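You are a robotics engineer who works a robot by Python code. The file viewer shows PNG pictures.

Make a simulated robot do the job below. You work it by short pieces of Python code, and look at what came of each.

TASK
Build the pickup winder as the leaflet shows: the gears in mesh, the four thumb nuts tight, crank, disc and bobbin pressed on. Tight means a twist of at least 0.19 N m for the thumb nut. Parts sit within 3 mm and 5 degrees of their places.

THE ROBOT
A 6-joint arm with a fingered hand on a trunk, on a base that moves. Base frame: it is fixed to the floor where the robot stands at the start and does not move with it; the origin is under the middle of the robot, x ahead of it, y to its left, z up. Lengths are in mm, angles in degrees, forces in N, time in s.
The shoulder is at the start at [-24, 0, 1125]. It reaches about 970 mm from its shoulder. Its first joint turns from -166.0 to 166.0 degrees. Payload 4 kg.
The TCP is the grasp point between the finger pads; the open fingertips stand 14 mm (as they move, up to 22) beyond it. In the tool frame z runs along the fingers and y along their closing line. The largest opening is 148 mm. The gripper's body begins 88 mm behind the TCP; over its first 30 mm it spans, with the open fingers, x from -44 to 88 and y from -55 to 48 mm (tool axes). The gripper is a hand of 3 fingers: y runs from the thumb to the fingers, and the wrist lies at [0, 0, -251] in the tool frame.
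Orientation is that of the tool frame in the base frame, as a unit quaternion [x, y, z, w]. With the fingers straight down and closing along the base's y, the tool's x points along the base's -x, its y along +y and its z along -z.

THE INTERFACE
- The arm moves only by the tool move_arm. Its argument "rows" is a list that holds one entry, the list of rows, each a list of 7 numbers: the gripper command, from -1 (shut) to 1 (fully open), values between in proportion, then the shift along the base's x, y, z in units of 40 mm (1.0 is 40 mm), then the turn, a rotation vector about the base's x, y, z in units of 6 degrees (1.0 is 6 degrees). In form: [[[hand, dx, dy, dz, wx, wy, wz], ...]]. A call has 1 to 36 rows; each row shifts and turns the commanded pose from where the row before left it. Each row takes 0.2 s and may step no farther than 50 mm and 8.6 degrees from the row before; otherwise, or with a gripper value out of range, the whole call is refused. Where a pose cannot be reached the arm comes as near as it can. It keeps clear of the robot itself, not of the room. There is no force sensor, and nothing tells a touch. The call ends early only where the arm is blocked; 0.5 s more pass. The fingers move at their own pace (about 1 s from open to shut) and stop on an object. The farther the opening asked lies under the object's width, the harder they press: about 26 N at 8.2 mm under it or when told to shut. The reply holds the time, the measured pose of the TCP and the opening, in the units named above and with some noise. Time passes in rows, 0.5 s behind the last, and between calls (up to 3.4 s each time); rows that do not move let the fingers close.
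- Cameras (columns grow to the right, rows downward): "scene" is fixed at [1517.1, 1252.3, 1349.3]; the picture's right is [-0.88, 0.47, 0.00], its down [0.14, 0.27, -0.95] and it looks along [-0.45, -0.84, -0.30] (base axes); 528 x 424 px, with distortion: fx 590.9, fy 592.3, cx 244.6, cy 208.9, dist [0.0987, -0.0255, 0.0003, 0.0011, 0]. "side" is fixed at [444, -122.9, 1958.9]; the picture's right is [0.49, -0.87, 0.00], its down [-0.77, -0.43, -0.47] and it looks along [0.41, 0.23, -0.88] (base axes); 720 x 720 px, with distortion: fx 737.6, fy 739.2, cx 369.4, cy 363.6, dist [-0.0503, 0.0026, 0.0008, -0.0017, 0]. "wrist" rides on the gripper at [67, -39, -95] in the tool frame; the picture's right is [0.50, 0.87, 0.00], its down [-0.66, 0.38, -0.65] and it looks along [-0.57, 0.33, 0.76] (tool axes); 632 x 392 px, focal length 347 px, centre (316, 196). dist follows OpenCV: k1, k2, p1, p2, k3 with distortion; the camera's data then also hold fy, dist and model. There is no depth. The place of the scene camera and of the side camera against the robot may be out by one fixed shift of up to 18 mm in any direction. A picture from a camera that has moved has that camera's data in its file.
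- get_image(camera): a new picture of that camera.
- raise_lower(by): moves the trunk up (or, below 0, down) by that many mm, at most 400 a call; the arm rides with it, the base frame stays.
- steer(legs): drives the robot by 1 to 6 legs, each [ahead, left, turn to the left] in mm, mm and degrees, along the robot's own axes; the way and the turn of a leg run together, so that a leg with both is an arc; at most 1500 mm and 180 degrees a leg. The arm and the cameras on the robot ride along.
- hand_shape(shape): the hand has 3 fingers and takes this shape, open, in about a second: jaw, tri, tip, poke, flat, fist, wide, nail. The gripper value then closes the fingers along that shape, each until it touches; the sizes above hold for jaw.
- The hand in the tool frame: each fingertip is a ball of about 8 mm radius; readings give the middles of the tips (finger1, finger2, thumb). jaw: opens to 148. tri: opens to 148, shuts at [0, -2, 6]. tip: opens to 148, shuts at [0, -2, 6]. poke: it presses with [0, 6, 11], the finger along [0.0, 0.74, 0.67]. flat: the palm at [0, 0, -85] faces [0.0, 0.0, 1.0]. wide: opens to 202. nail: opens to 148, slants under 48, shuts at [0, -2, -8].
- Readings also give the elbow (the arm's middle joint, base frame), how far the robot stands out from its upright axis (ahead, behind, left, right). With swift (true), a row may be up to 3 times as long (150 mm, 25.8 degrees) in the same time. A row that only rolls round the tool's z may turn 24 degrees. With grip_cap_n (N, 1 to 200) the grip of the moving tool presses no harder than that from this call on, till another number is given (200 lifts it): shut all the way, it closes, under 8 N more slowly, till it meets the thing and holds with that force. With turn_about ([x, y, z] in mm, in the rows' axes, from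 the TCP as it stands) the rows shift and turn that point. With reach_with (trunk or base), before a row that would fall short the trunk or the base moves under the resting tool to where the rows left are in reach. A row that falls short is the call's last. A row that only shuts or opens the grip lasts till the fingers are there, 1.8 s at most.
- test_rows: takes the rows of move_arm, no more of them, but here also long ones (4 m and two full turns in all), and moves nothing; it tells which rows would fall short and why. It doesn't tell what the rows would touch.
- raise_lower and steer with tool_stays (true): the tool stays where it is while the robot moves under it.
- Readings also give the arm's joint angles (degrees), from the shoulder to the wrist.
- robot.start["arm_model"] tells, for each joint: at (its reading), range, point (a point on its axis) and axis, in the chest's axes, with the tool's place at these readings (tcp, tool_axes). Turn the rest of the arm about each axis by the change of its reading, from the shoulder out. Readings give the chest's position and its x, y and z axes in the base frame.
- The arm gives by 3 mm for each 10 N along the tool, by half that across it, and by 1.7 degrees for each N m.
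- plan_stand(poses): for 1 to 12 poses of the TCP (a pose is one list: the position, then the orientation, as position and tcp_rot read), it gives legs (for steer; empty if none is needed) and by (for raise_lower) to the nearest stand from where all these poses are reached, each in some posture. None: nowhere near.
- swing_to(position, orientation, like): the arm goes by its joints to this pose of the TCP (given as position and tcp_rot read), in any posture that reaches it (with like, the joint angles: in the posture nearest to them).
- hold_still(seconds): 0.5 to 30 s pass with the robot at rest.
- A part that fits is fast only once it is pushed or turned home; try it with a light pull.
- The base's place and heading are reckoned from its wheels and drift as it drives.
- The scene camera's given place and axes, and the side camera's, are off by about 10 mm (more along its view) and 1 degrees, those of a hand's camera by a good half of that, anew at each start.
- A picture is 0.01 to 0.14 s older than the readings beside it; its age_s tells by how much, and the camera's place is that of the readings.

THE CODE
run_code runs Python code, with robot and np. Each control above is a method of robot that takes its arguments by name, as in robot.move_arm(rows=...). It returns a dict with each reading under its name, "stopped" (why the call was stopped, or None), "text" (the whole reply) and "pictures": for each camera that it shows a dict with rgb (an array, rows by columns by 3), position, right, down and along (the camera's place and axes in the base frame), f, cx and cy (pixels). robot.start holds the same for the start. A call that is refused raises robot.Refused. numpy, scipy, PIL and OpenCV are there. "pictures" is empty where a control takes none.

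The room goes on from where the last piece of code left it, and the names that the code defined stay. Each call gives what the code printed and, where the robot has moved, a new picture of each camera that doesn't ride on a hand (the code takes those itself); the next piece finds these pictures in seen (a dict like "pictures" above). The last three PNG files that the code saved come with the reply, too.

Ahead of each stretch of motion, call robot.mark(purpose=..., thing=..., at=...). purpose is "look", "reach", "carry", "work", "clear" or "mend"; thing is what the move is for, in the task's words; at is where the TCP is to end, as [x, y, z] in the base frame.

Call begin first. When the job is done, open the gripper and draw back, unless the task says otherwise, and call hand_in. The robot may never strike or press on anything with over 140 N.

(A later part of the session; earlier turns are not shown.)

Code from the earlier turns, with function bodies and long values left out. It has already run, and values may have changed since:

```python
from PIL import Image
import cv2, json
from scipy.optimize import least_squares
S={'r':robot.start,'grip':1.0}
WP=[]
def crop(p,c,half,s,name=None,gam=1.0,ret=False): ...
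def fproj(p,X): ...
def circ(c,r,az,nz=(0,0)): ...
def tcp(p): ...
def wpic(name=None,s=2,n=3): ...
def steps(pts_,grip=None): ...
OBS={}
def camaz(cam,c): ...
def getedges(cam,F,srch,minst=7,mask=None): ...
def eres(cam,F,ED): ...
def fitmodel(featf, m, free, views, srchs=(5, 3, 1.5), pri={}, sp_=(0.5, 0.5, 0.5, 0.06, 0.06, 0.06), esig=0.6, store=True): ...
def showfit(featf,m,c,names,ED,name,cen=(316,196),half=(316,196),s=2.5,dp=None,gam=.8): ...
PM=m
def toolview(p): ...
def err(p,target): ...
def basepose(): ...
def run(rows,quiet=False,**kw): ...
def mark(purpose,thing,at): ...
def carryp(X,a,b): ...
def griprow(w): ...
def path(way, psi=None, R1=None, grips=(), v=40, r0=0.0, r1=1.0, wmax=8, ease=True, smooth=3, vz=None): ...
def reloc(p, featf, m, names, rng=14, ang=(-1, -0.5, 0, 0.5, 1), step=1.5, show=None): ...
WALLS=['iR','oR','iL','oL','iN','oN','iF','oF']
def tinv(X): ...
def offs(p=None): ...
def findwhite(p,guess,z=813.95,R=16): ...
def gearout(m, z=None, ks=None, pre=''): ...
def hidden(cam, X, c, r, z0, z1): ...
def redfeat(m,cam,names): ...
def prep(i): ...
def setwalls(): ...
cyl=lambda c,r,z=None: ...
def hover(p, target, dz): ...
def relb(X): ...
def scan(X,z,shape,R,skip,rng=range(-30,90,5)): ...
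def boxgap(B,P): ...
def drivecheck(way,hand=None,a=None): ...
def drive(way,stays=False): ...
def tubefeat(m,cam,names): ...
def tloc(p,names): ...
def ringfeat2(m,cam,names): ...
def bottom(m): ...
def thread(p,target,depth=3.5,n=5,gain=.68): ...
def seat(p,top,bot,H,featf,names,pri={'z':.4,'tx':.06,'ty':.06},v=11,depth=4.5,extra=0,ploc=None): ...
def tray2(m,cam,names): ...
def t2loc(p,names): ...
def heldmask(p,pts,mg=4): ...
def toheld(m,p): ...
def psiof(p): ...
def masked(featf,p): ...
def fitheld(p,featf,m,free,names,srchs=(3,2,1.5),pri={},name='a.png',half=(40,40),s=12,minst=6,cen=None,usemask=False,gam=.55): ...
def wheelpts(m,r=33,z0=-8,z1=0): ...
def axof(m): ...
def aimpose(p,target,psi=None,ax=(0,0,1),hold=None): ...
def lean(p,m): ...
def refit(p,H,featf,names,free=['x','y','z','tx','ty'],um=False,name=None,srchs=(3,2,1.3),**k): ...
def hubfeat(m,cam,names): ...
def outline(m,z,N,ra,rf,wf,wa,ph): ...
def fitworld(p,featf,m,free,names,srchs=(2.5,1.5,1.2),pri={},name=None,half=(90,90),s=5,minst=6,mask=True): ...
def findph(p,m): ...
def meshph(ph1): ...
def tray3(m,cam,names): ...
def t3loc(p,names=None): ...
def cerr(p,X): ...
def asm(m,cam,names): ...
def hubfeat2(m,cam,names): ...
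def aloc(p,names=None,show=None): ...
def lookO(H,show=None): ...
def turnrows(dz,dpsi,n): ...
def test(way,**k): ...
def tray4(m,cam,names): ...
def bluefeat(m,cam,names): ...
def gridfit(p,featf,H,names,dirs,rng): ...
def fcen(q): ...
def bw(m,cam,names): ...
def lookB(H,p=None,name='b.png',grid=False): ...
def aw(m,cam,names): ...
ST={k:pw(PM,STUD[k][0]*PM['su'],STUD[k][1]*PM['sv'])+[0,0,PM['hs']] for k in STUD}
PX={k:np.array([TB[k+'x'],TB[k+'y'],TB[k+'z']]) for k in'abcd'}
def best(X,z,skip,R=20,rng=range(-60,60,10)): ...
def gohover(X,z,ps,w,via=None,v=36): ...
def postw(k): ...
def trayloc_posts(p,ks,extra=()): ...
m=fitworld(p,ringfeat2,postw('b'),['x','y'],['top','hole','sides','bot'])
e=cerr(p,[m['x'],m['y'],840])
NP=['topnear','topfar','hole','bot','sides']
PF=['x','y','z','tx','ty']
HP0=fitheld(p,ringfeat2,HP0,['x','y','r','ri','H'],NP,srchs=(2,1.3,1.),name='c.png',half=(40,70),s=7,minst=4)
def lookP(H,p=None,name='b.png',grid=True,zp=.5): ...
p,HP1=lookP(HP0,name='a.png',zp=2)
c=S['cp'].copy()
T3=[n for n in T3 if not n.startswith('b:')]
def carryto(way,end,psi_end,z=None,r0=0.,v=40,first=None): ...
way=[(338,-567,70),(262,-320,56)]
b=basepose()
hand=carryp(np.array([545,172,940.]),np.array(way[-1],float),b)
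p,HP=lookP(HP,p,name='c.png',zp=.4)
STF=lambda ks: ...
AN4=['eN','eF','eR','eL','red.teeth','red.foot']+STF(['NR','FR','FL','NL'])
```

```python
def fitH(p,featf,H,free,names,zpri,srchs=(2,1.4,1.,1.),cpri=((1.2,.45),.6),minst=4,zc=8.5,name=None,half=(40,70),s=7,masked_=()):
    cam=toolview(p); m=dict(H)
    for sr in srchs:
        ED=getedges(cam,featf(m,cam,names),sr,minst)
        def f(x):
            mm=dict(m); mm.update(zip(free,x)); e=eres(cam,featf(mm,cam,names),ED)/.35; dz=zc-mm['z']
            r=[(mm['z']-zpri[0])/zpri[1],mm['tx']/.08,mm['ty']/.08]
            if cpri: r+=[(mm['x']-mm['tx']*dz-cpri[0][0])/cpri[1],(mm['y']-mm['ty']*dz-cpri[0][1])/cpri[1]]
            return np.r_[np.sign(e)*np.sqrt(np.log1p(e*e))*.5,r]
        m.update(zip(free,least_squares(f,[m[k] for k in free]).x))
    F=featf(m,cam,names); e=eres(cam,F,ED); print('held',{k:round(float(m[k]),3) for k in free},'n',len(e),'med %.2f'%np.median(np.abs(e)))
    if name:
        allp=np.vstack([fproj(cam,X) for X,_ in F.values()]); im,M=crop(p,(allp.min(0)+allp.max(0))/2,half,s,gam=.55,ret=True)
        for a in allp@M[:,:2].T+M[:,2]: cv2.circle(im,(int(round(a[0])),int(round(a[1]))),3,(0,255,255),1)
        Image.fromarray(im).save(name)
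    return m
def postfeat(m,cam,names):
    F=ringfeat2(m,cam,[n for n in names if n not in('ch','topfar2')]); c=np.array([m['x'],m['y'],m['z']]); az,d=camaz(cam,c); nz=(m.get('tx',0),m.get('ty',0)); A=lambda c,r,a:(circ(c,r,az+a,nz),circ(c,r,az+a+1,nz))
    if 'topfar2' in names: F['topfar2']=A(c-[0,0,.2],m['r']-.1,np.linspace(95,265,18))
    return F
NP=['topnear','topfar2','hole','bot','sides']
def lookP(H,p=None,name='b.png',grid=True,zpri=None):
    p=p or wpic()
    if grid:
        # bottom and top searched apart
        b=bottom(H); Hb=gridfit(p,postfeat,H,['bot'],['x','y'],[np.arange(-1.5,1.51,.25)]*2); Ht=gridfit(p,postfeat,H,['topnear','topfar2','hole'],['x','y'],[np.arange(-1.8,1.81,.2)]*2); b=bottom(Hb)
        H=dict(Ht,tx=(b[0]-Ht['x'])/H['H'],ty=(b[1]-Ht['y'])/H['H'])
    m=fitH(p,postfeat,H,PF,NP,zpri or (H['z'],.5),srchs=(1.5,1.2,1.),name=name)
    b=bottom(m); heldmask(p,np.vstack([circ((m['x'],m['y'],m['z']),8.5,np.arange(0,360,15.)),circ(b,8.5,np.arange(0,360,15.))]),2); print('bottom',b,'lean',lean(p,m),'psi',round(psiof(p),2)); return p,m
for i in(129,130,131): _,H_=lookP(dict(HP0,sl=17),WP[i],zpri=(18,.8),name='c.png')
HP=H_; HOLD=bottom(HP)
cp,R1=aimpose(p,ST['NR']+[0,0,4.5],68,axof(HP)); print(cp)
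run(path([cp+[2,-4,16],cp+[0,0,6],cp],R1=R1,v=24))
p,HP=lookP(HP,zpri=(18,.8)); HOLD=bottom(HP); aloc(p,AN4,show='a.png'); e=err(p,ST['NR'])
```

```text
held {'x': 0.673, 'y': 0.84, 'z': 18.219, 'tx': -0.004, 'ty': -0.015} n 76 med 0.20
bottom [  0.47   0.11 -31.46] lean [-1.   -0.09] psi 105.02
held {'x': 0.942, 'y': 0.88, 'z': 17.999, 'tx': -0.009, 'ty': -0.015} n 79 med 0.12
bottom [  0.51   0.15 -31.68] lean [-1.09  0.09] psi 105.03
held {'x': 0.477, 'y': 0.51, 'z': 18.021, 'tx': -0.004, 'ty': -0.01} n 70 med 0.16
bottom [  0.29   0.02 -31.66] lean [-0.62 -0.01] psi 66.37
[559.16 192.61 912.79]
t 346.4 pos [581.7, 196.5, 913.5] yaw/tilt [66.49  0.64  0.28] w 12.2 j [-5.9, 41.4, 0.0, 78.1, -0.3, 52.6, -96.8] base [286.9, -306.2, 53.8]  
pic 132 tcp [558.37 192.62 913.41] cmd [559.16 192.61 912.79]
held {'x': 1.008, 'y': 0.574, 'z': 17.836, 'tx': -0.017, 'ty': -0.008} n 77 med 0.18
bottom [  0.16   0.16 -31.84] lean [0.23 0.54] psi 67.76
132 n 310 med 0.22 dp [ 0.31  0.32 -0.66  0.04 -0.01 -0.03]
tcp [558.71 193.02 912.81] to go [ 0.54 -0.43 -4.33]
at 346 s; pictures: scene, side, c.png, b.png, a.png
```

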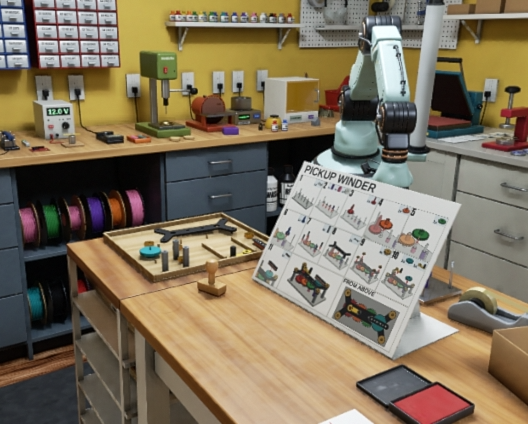

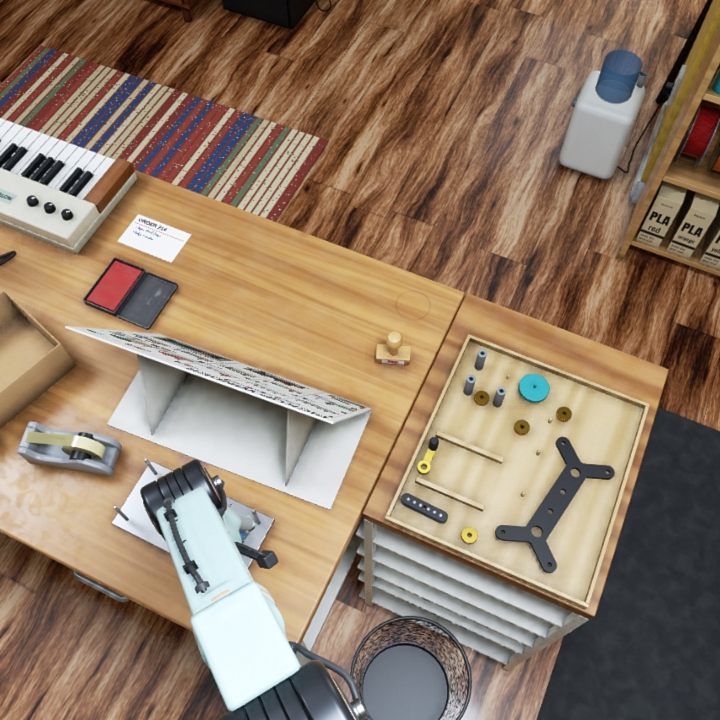

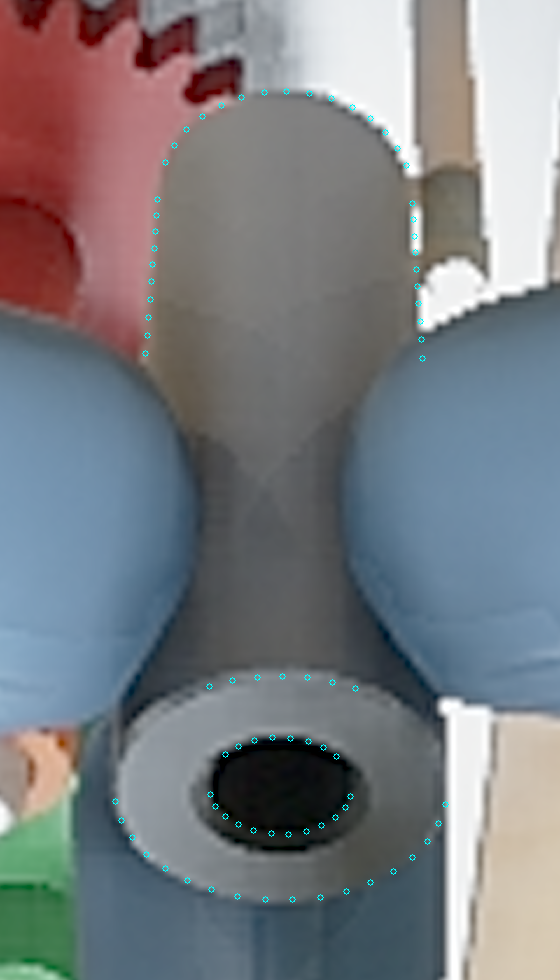

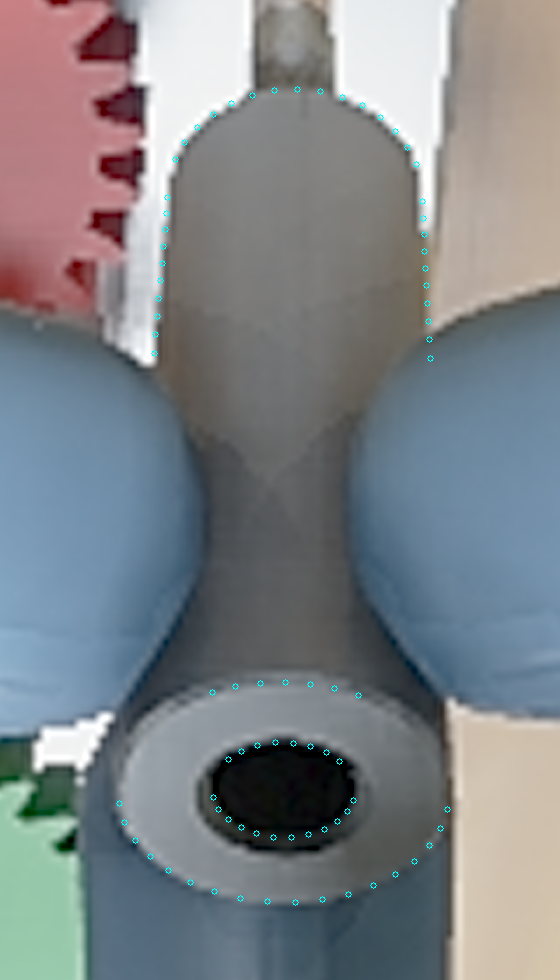

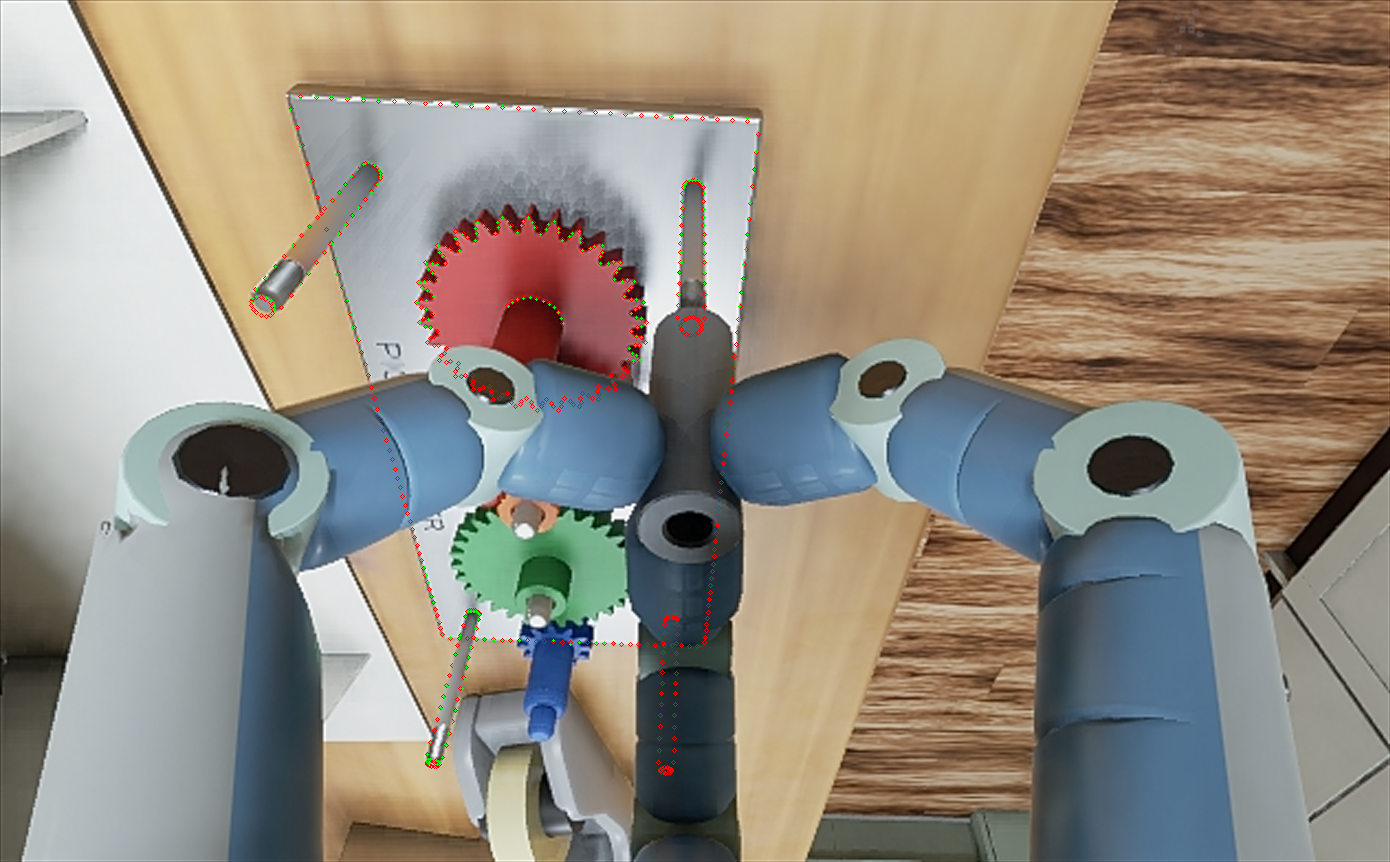

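```python
def threadP(k,H,names,depth=4.5):
    global HOLD
    thread(WP[-1],ST[k],depth=depth,n=5,gain=.6)
    p,m=lookP(H,zpri=(H['z'],.5)); HOLD=bottom(m); aloc(p,names); e=err(p,ST[k]); print('moved',bottom(m)-bottom(H),'off',offs(p)); return p,m,e
p,HP2,e=threadP('NR',HP,AN4)
```

```text
t 347.7 pos [582.7, 197.2, 905.4] yaw/tilt [66.49  0.64  0.28] w 12.2 j [-5.9, 42.3, 0.0, 78.0, -0.3, 51.8, -96.8] base [286.9, -306.2, 53.8]  
pic 133 tcp [559.13 193.96 904.75] cmd [559.48 192.35 903.95]
held {'x': 1.084, 'y': 0.603, 'z': 17.772, 'tx': -0.018, 'ty': -0.009} n 78 med 0.19
bottom [  0.17   0.15 -31.91] lean [0.21 0.59] psi 67.73
133 n 299 med 0.23 dp [ 0.11 -0.23 -0.57  0.05 -0.   -0.02]
tcp [559.27 193.82 904.26] to go [-0.03 -1.27  4.27]
moved [ 0.02 -0.01 -0.06] off [-0.21  1.47  0.31]
at 348 s; pictures: scene, side, b.png
```

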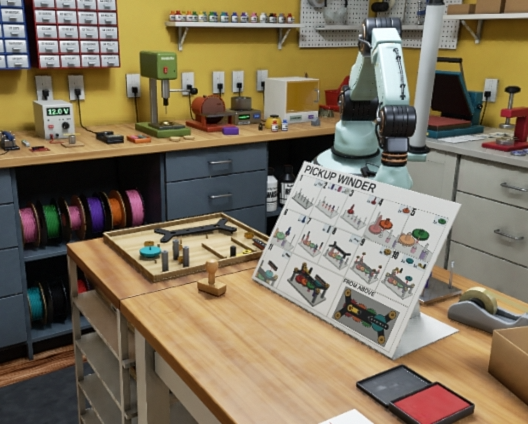

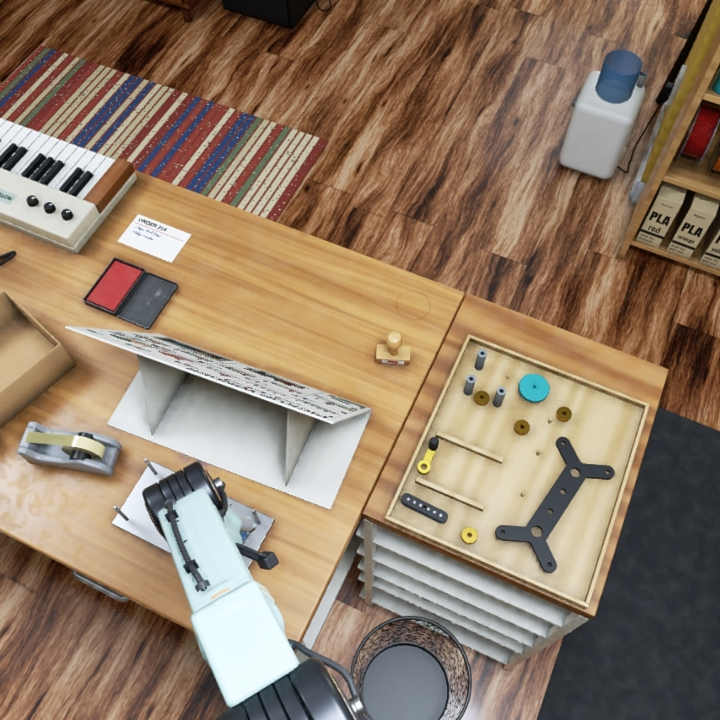

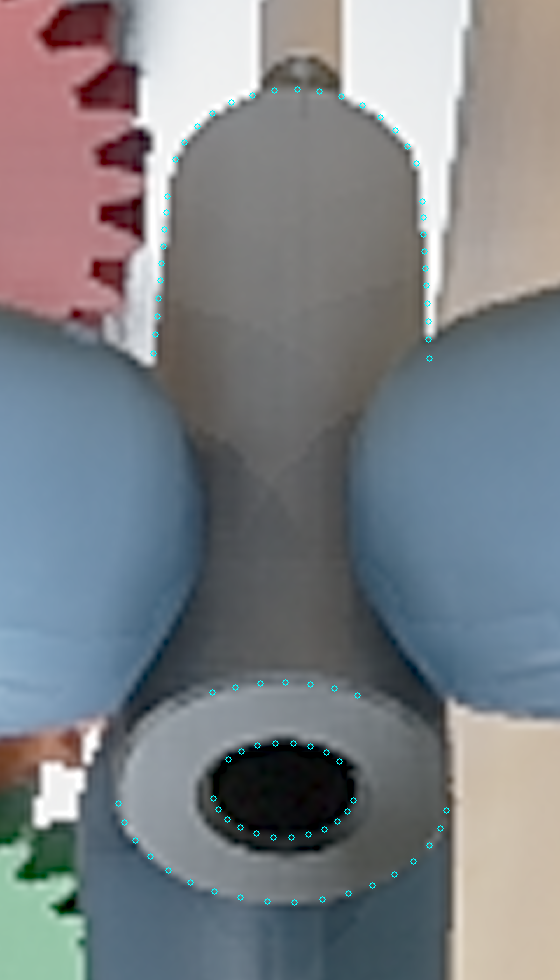

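```python
def lowerP(k,H,names,e,extra=1.):
    global HOLD
    p=WP[-1]; g=hover(p,[ST[k][0],ST[k][1],PM['z']],-extra); c=S['cp']
    run(path([[c[0],c[1],g[2]]],v=15))
    p,m=lookP(H,zpri=(H['z'],.5)); HOLD=bottom(m); aloc(p,names); e=err(p,[ST[k][0],ST[k][1],PM['z']]); print('moved',bottom(m)-bottom(H),'off',offs(p))
    Image.fromarray(p['rgb']).resize((1264,784),Image.LANCZOS).save('a.png'); return p,m,e
p,HP3,e=lowerP('NR',HP2,['eN','eF','eR','red.teeth','red.foot']+STF(['FR','FL']),e)
```

```text
t 349.4 pos [583.3, 197.1, 842.2] yaw/tilt [66.49  0.64  0.28] w 12.6 j [-5.8, 48.2, 0.0, 78.0, -0.3, 45.9, -96.9] base [287.0, -306.2, 53.8]  
pic 134 tcp [559.06 193.69 842.15] cmd [559.48 192.35 841.59]
held {'x': 1.237, 'y': 1.062, 'z': 17.79, 'tx': -0.023, 'ty': -0.015} n 61 med 0.17
bottom [  0.12   0.32 -31.89] lean [-0.03  0.93] psi 67.76
134 n 82 med 0.46 dp [ 0.29  0.81  0.13  0.01  0.03 -0.06]
tcp [559.36 194.52 842.3 ] to go [ 0.06 -1.97  0.58]
moved [-0.06  0.17  0.02] off [-0.12  2.17  0.71]
at 349 s; pictures: scene, side, b.png, a.png
```

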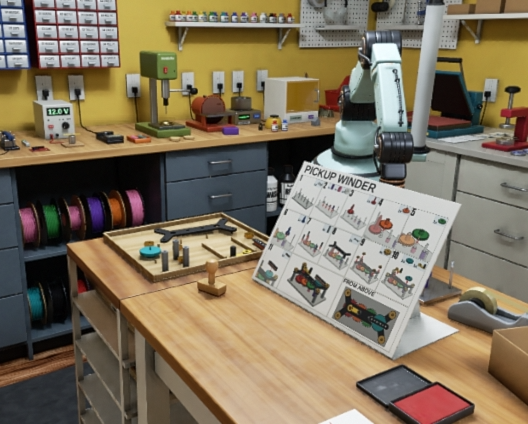

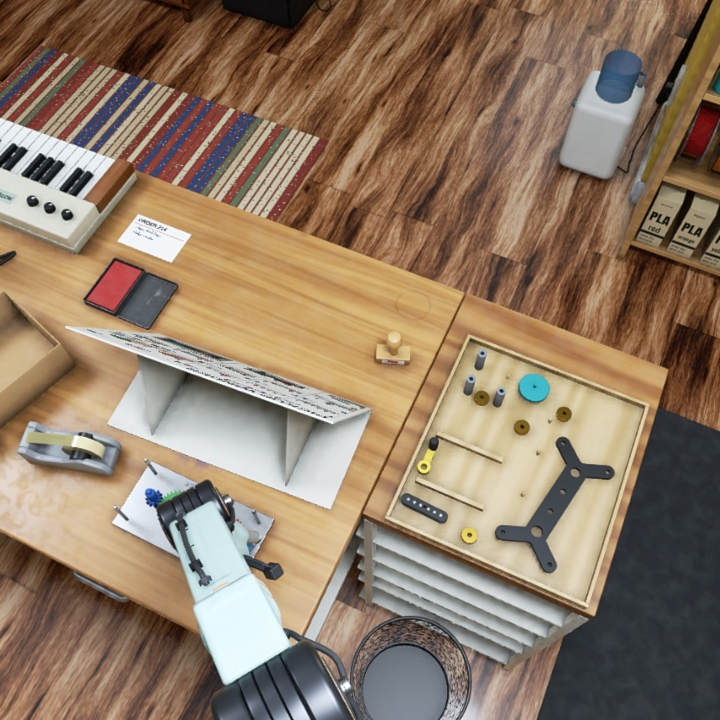

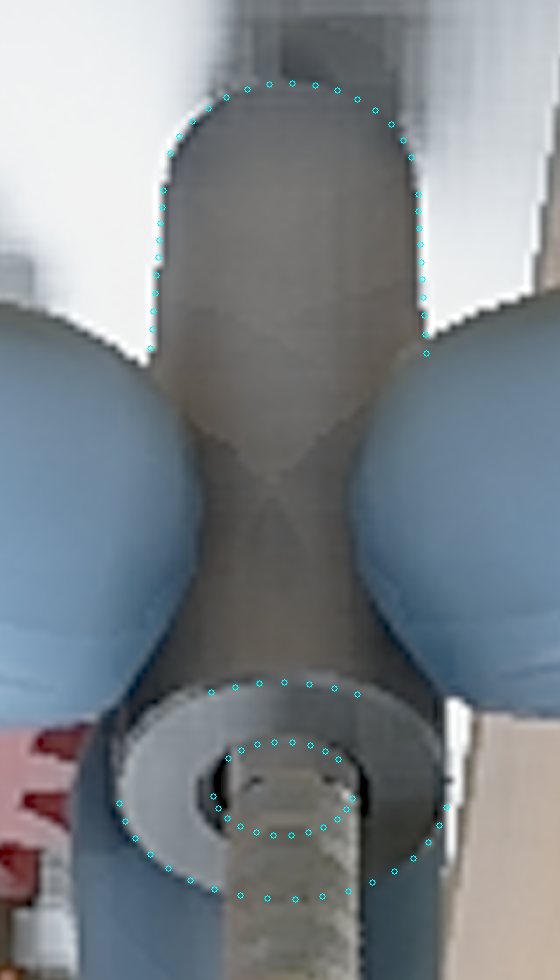

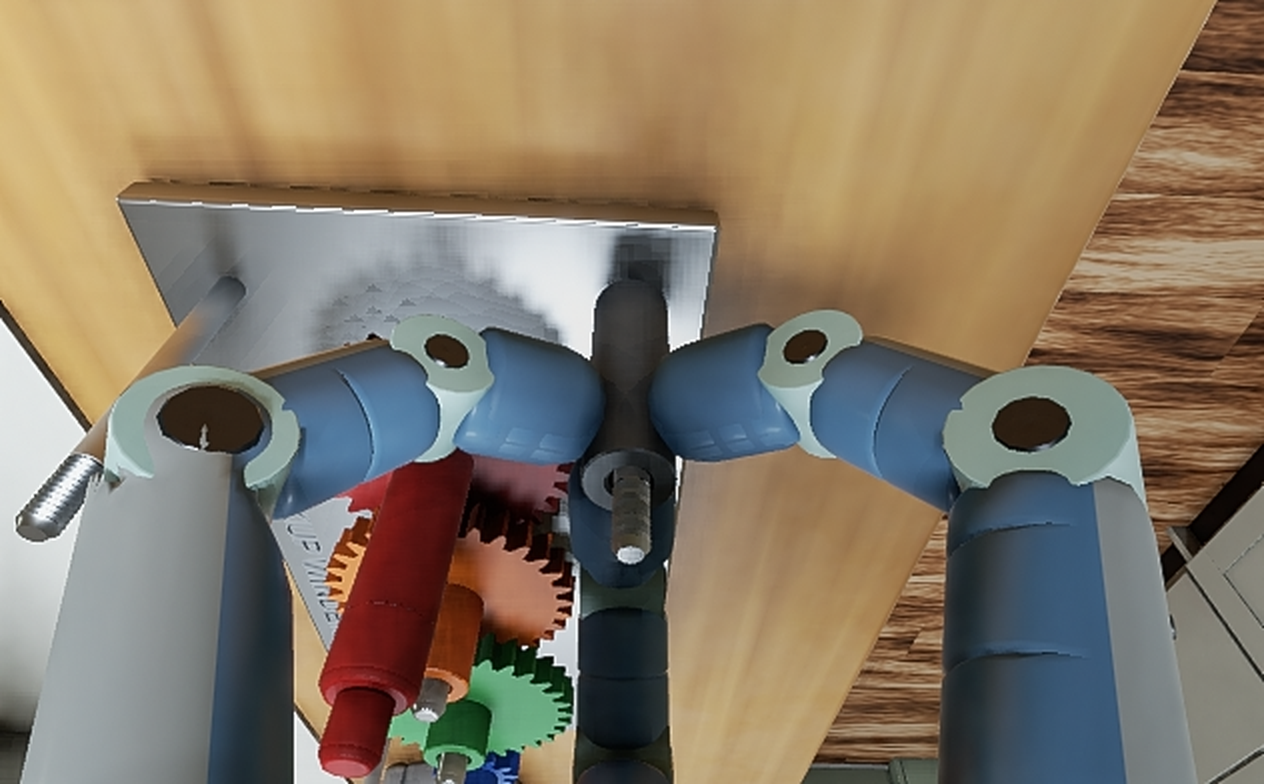

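```python
def letgo(thing,end,w=24,up=42,psi=None):
    mark('clear',thing,end); run(griprow(w)); q=wpic()
    c=S['cp'].copy(); run(path([c+[0,0,up*.6],c+[0,0,up+8],end],v=26,psi=psi,r0=.55)); return q,wpic('a.png')
p1,p=letgo('post',[585,178,928])
OBS['pNR']=[cyl(ST['NR'][:2],8,860.6)]
aloc(p,['eN','eF','eR','red.teeth','red.foot']+STF(['FR','FL']))
PN=dict(x=ST['NR'][0],y=ST['NR'][1],z=860.5,r=7.9,ri=3.38,H=49.68,ba=70,sl=46,tx=0.,ty=0.)
m=fitworld(p,postfeat,PN,['x','y','z'],['bot','sides','topnear'],name='b.png',half=(60,80),s=6)
drivecheck([(335,-565,70),(960,-608,93)])
```

```text
t 350.5 pos [583.2, 197.2, 842.2] yaw/tilt [66.49  0.64  0.28] w 23.8 j [-5.8, 48.2, 0.0, 78.0, -0.3, 45.9, -96.9] base [286.9, -306.2, 53.8]  
pic 135 tcp [559.01 193.8  842.12] cmd [559.48 192.35 841.59]
t 351.9 pos [606.2, 182.3, 927.9] yaw/tilt [66.9   0.29  0.6 ] w 23.5 j [-3.0, 40.5, 0.0, 77.2, 0.2, 54.8, -100.4] base [286.9, -306.2, 53.8]  
pic 136 tcp [584.41 178.01 927.72] cmd [585. 178. 928.]
136 n 265 med 0.21 dp [ 0.12  0.05 -0.25  0.03 -0.03  0.01]
fit {'x': 559.3, 'y': 193.15, 'z': 861.33} n 42 med 0.15
legs [[-194.0, -168.0, 15.0], [50.0, -629.0, 23.0]] box gaps bin/cart/table [[-8, 86, 184], [104, 33, 368]] round cart 293 | hand-leaflet 157 hand ends [900. -28. 928.] min y -622
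at 352 s; pictures: scene, side, a.png, b.png
```

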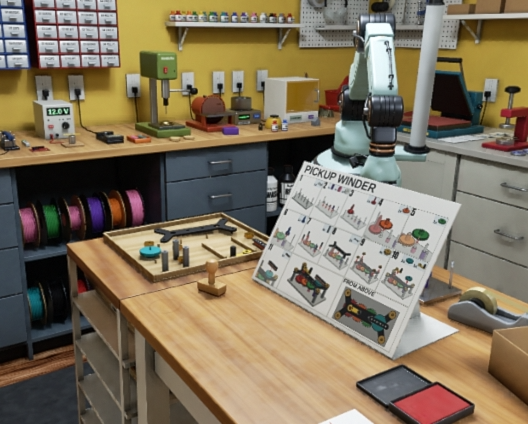

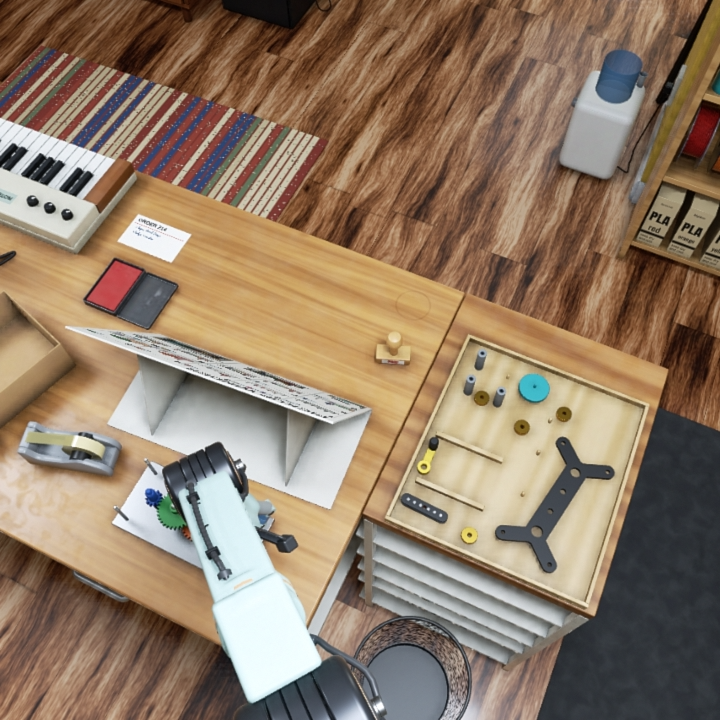

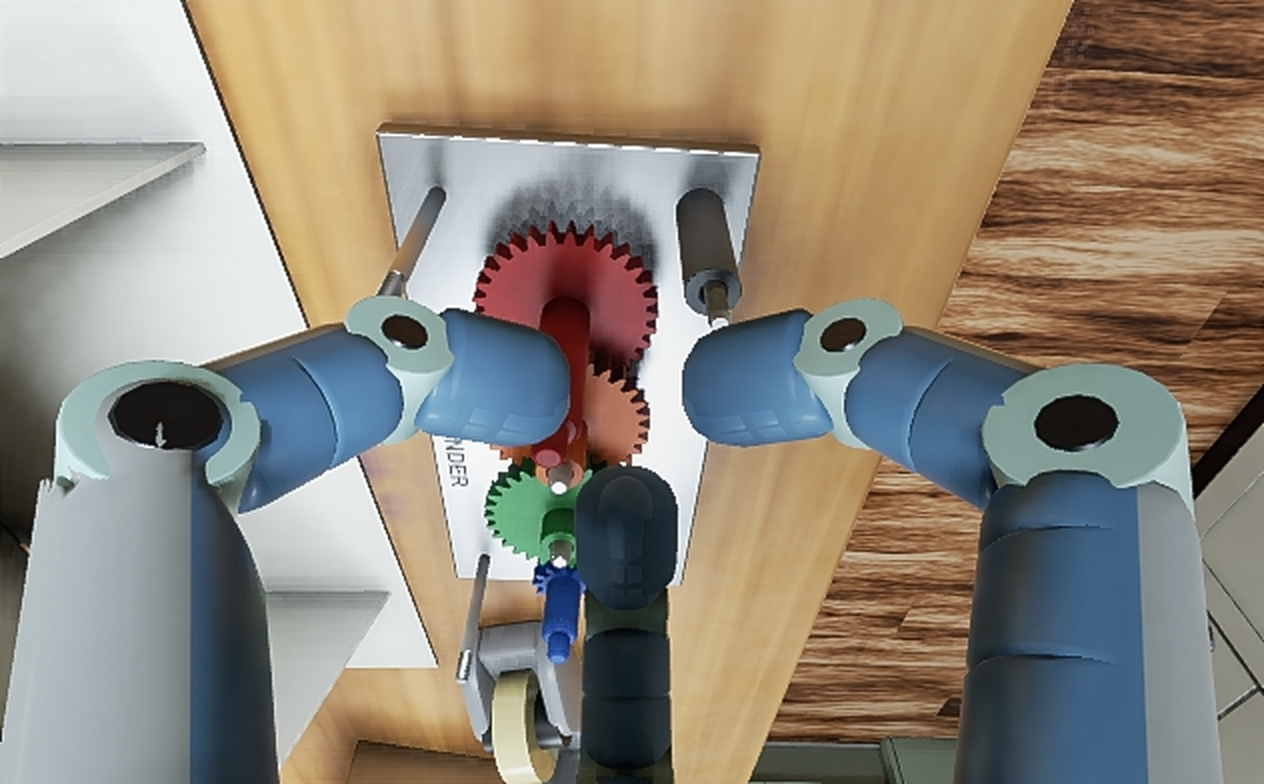

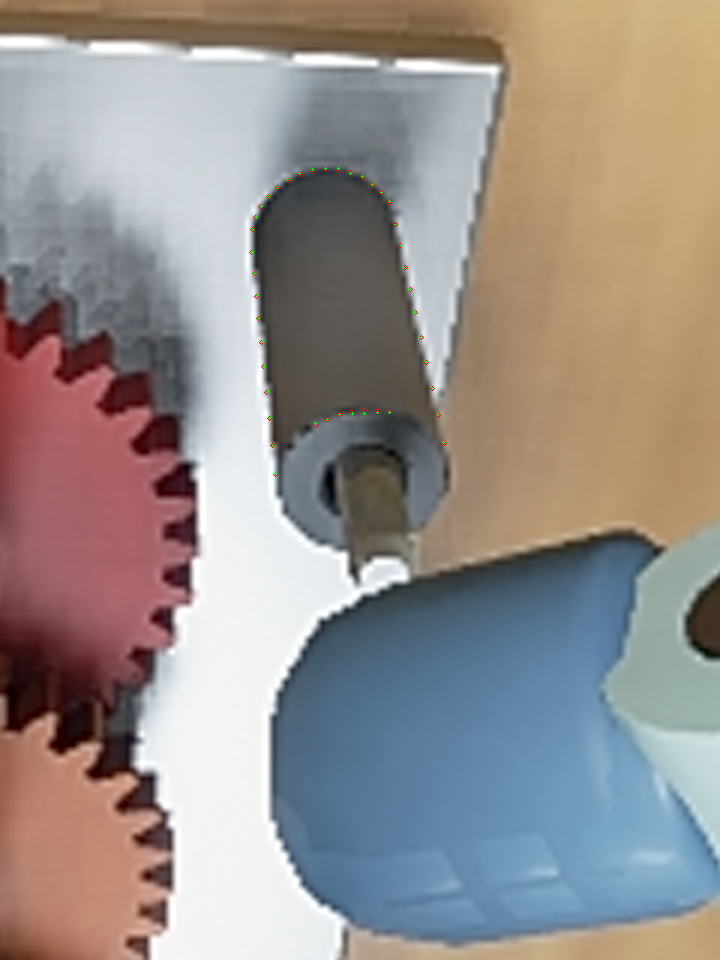

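```python
best(PX['a'],838,('post a',),rng=range(70,130,5))
mark('reach','post',[PX['a'][0],PX['a'][1],838])
drive([(335,-565,70),(975,-607,93)])
p=wpic('a.png')
reloc(p,tray3,{},WALLS+['c:o','c:i','c:s','d:o','d:i','d:s','nut1','nut2'],rng=14,show='a.png'); S['cp']=tcp(p)[0]
```

```text
{70: 13.7, 75: 13.6, 80: 13.1, 85: 13.4, 90: 14.6, 95: 16.6, 100: 19.3, 105: 22.4, 110: 20.8, 115: 17.2, 120: 13.7, 125: 10.1}
legs [[-194.0, -168.0, 15.0], [53.0, -643.0, 23.0]] box gaps bin/cart/table [[-8, 86, 184], [103, 33, 368]] round cart 292 | hand-leaflet 157 hand ends [915. -27. 928.] min y -622
t 359.7 pos [902.6, -29.3, 927.6] yaw/tilt [106.83  -0.14   0.39] w 23.5 j [-3.1, 40.5, 0.0, 77.2, 0.1, 54.8, -100.4] base [970.9, -609.9, 93.9]  
base [ 966.05 -604.81   95.17] cp [884.95 -25.86 927.6 ] psi cmd [108.1   -0.43   0.46]
pic 137 tcp [884.73 -26.23 927.3 ] cmd [884.95 -25.86 927.6 ]
137 n 129 med 0.12 dp [ 0.52 -0.23 -0.17  0.02 -0.   -0.12]
137 n 129 med 0.12 dp [-0.04  0.02 -0.2   0.02 -0.   -0.  ]
st [-15.16   5.35   1.14] base [ 967.88 -601.02   95.04] tcp [887.75 -22.21 927.11] cmd [888.  -21.9 927.6]
at 360 s; pictures: scene, side, a.png
```

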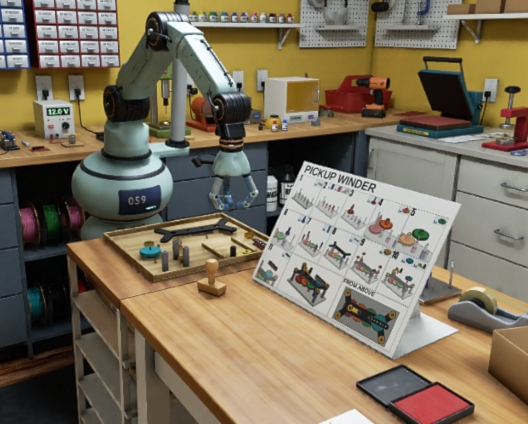

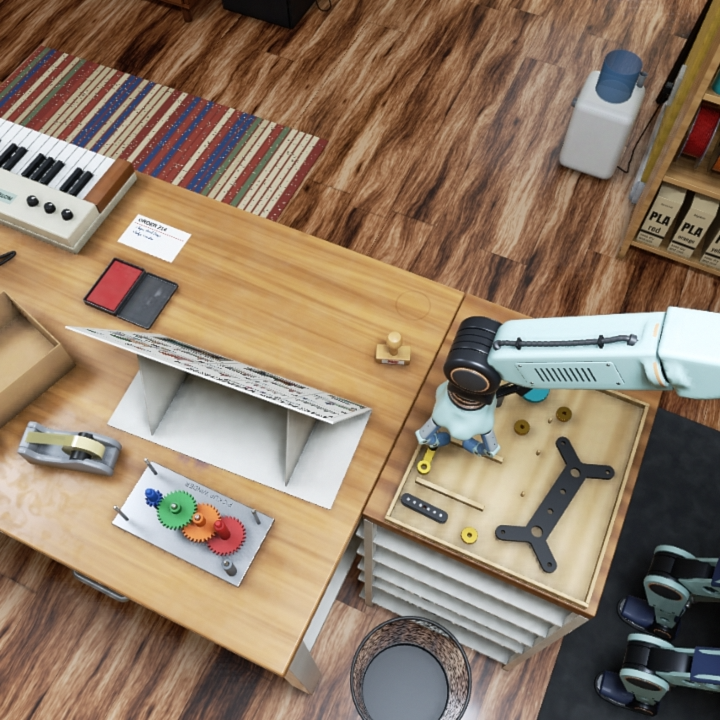

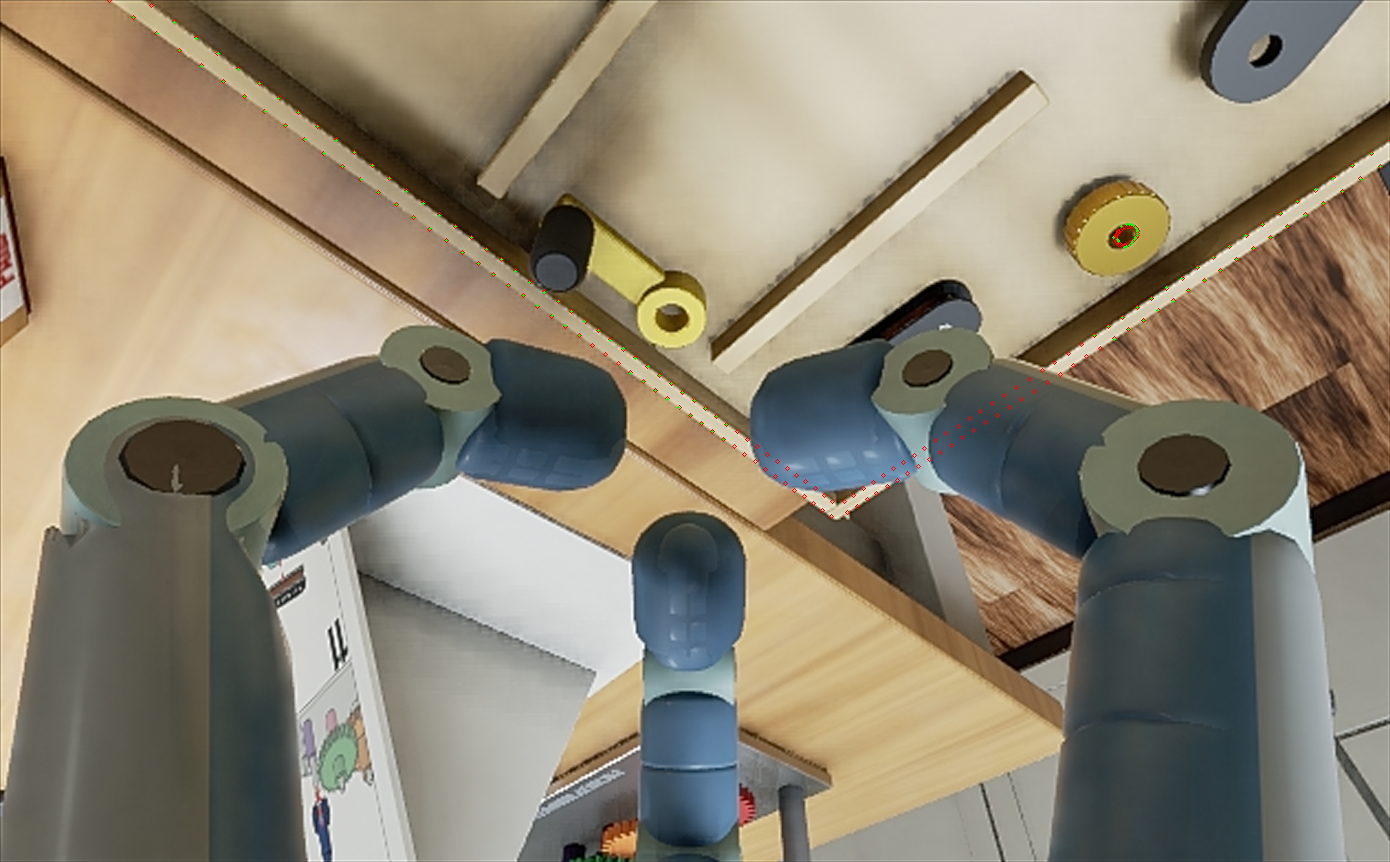

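```python
def reachpost(k,ps,others):
    gohover(PX[k],863,ps,25)
    p=wpic(); trayloc_posts(p,k+others,[k+':b'])
    m=fitworld(p,ringfeat2,postw(k),['x','y'],['top','hole','sides','bot']); e=cerr(p,[m['x'],m['y'],840])
    assert np.linalg.norm(e[:2])<5
    g=S['cp']+[e[0]*.75,e[1]*.75,0]; z=838-offs(p)[2]*.5
    run(path([[g[0],g[1],855],[g[0],g[1],z]],v=11,smooth=1))
    p=wpic(); nm,ED=trayloc_posts(p,k+others,[k+':b']); showfit(tray3,{},p['id'],nm,ED[p['id']],'a.png',s=2.2)
    m=fitworld(p,ringfeat2,postw(k),['x','y'],['top','hole','sides','bot']); e=cerr(p,[m['x'],m['y'],840]); return p,m,e
p,m,e=reachpost('a',103,'cd')
```

```text
t 361.8 pos [1095.5, 4.2, 865.5] yaw/tilt [101.86   0.29   0.36] w 24.6 j [14.4, 52.4, 0.0, 65.0, 2.7, 55.2, -114.1] base [971.1, -609.9, 93.9]  
pic 138 tcp [1078.33   15.2   864.52] cmd [1078.21   15.11  863.  ]
138 n 243 med 0.22 dp [-1.38  1.04  0.28  0.02  0.01  0.  ]
tcp [1076.9    16.25  864.84] off [-1.31  1.15  1.84]
fit {'x': 1077.96, 'y': 15.98} n 84 med 0.14
centre error [ 1.25 -1.05]
t 362.9 pos [1094.0, 4.2, 836.0] yaw/tilt [101.86   0.29   0.36] w 24.6 j [14.3, 54.8, 0.0, 65.1, 2.7, 52.6, -114.1] base [971.1, -609.9, 93.9]  
pic 139 tcp [1078.12   14.43  836.48] cmd [1079.15   14.32  837.08]
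139 n 172 med 0.36 dp [-1.77  0.04  0.37  0.01  0.04 -0.03]
tcp [1076.31   14.47  836.9 ] off [-2.84  0.16 -0.18]
fit {'x': 1077.89, 'y': 16.18} n 38 med 0.18
centre error [1.76 0.93]
at 363 s; pictures: scene, side, a.png
```

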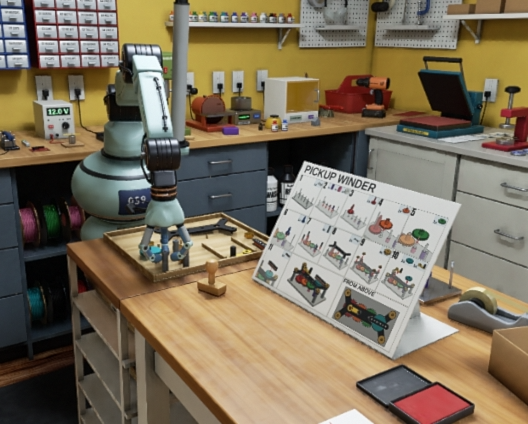

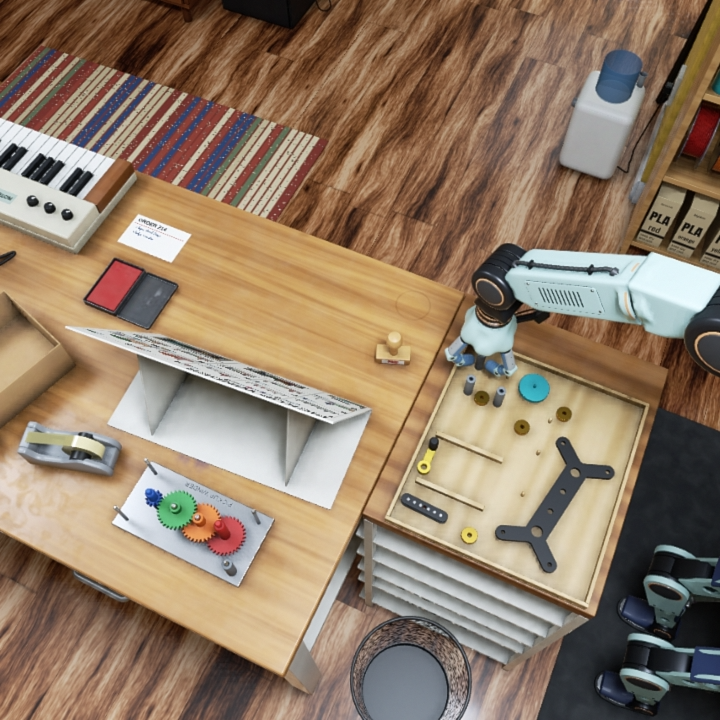

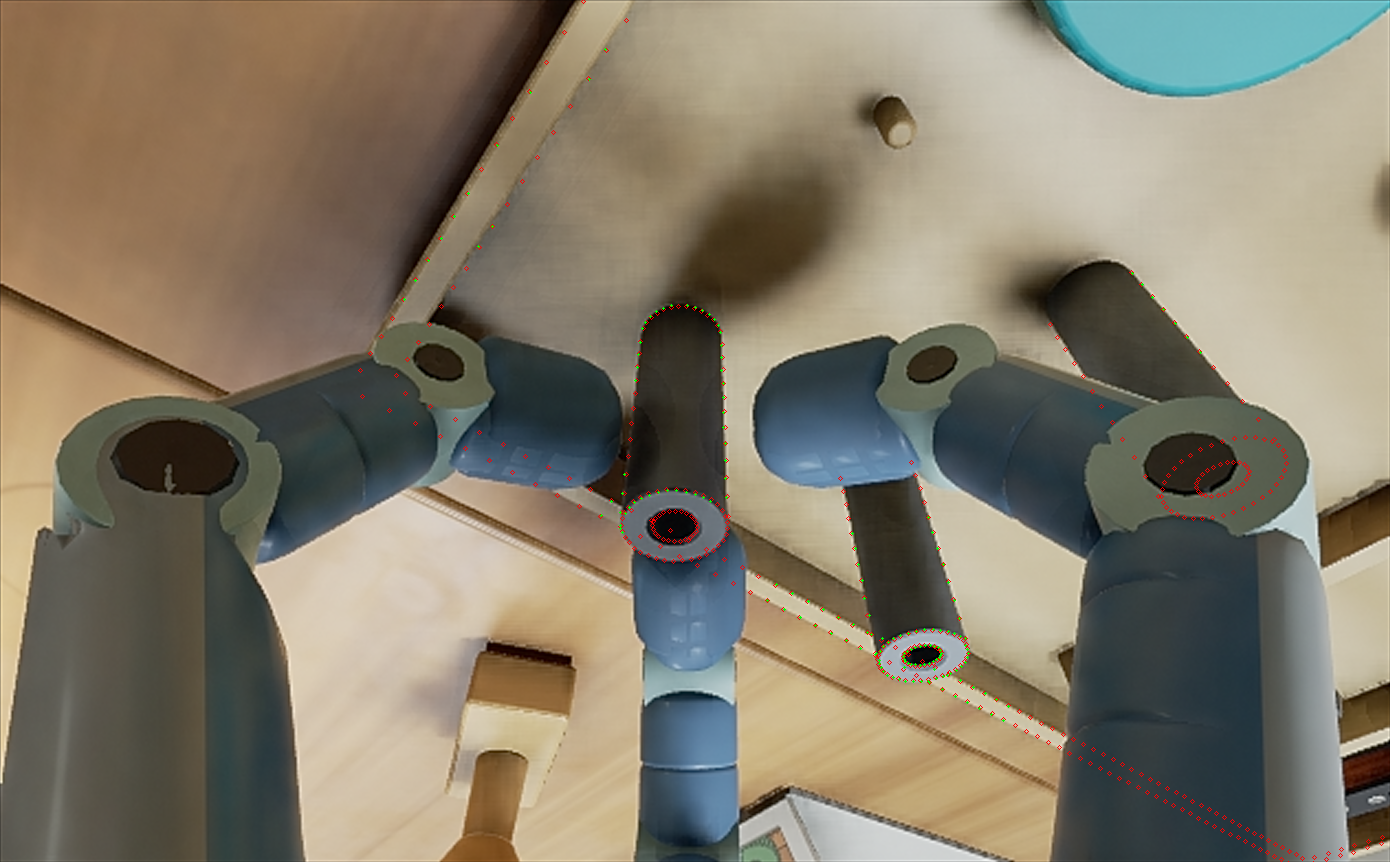

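```python
def grabpost(k,stud,p,m,e):
    H0=dict(toheld(m,p),sl=17,ba=70,r=7.9,ri=3.38,H=49.68); print('z before',H0['z'])
    gn=.75 if np.linalg.norm(e[:2])>1.2 else .5
    run([[S['grip'],e[0]*gn/40,e[1]*gn/40,0,0,0,0]]+griprow(None),grip_cap_n=10)
    mark('carry','post',[ST[stud][0],ST[stud][1],843])
    c=S['cp'].copy(); run(steps([c+[0,0,d] for d in(4,11,21,36,54,68)]))
    H0.update(x=.5,y=.4,z=H0['z']+1.8)
    p,H=lookP(H0,zpri=(H0['z'],.8)); OBS.pop('post '+k,None); return p,H
p,HP=grabpost('a','FR',p,m,e)
```

```text
z before 18.311849882152288
t 364.3 pos [1096.2, 4.9, 836.7] yaw/tilt [101.86   0.29   0.36] w 13.1 j [14.5, 54.9, 0.0, 64.7, 2.7, 52.8, -114.3] base [971.1, -609.9, 93.9]  
t 366.0 pos [1096.1, 3.4, 907.1] yaw/tilt [101.86   0.31   0.19] w 13.0 j [14.7, 48.7, 0.0, 64.8, 2.6, 58.9, -114.2] base [971.1, -609.9, 93.9]  
pic 140 tcp [1080.07   15.16  907.08] cmd [1080.47   15.02  905.08]
held {'x': 1.176, 'y': -0.07, 'z': 19.642, 'tx': -0.007, 'ty': -0.005} n 72 med 0.14
bottom [  0.81  -0.31 -30.04] lean [-0.14  0.01] psi 103.04
at 366 s; pictures: scene, side, b.png
```

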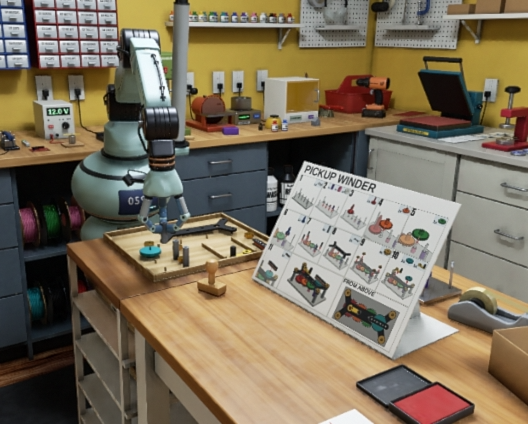

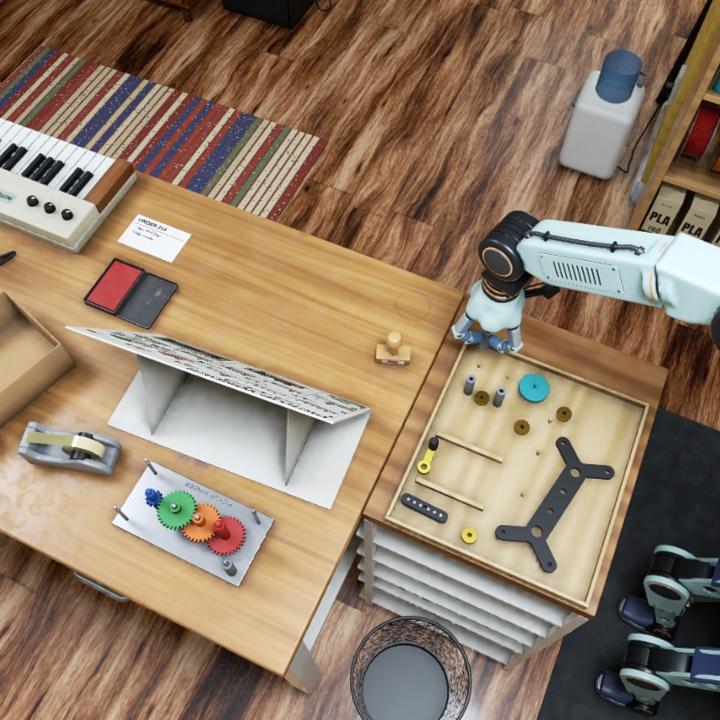

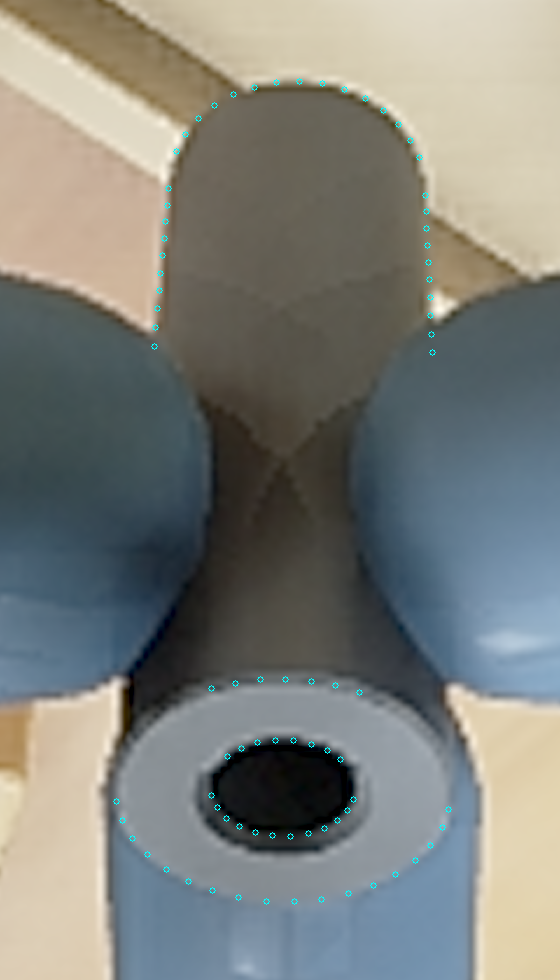

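```python
def pw_(m,cam,names):
    F={}
    for n in names:
        if n.startswith('P.'): F[n]=postfeat(dict(PN,x=m['x'],y=m['y'],z=m['z'],sl=m['sl']),cam,[n[2:]])[n[2:]]
        else: F.update(asm({},cam,[n]))
    return F
V={135:['eN','eF','eR','red.teeth','red.foot','red.shaft','red.pinfoot','red.top','a1t','P.bot','P.sides','P.topnear']+STF(['FR'])+['sNRt'],136:['eN','eF','eR','eL','red.teeth','red.foot','P.bot','P.sides','P.topnear']+STF(['FR','FL'])}
mm,ED,_=fitmodel(pw_,dict(x=559.2,y=193.2,z=860.7,sl=40),['x','y','z'],V,srchs=(2.5,1.5,1.2),sp_=(.9,.9,.6,.06,.06,.06)); print(mm); showfit(pw_,mm,135,V[135],ED[135],'a.png',s=2.2)
print('true in tool',{k:round(float(v),2) for k,v in toheld(dict(PN,**mm),WP[135]).items() if k in'xyz'})
_,H_=lookP(dict(HP3),WP[135],zpri=(18,.8),name='c.png'); _,H_=lookP(dict(HP3),WP[134],zpri=(18,.8),name=None)
print(tcp(WP[134])[0],tcp(WP[135])[0])
```

```text
135 n 177 med 0.28 dp [ 0.35  0.19  0.03  0.    0.02 -0.03]
136 n 316 med 0.20 dp [ 0.12 -0.06 -0.24  0.04 -0.04  0.02]
{'x': np.float64(559.3232672873271), 'y': np.float64(193.07093137567264), 'z': np.float64(861.2503358083576), 'sl': 40}
true in tool {'x': -0.74, 'y': -0.14, 'z': 19.1}
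held {'x': 0.854, 'y': 0.493, 'z': 17.21, 'tx': -0.023, 'ty': -0.011} n 69 med 0.19
bottom [ -0.29  -0.08 -32.47] lean [0.18 0.87] psi 67.73
held {'x': 1.183, 'y': 1.033, 'z': 17.839, 'tx': -0.022, 'ty': -0.015} n 63 med 0.15
bottom [  0.09   0.31 -31.84] lean [0.   0.88] psi 67.7
[559.36 194.52 842.3 ] [559.38 194.01 842.16]
at 366 s; pictures: a.png, c.png
```

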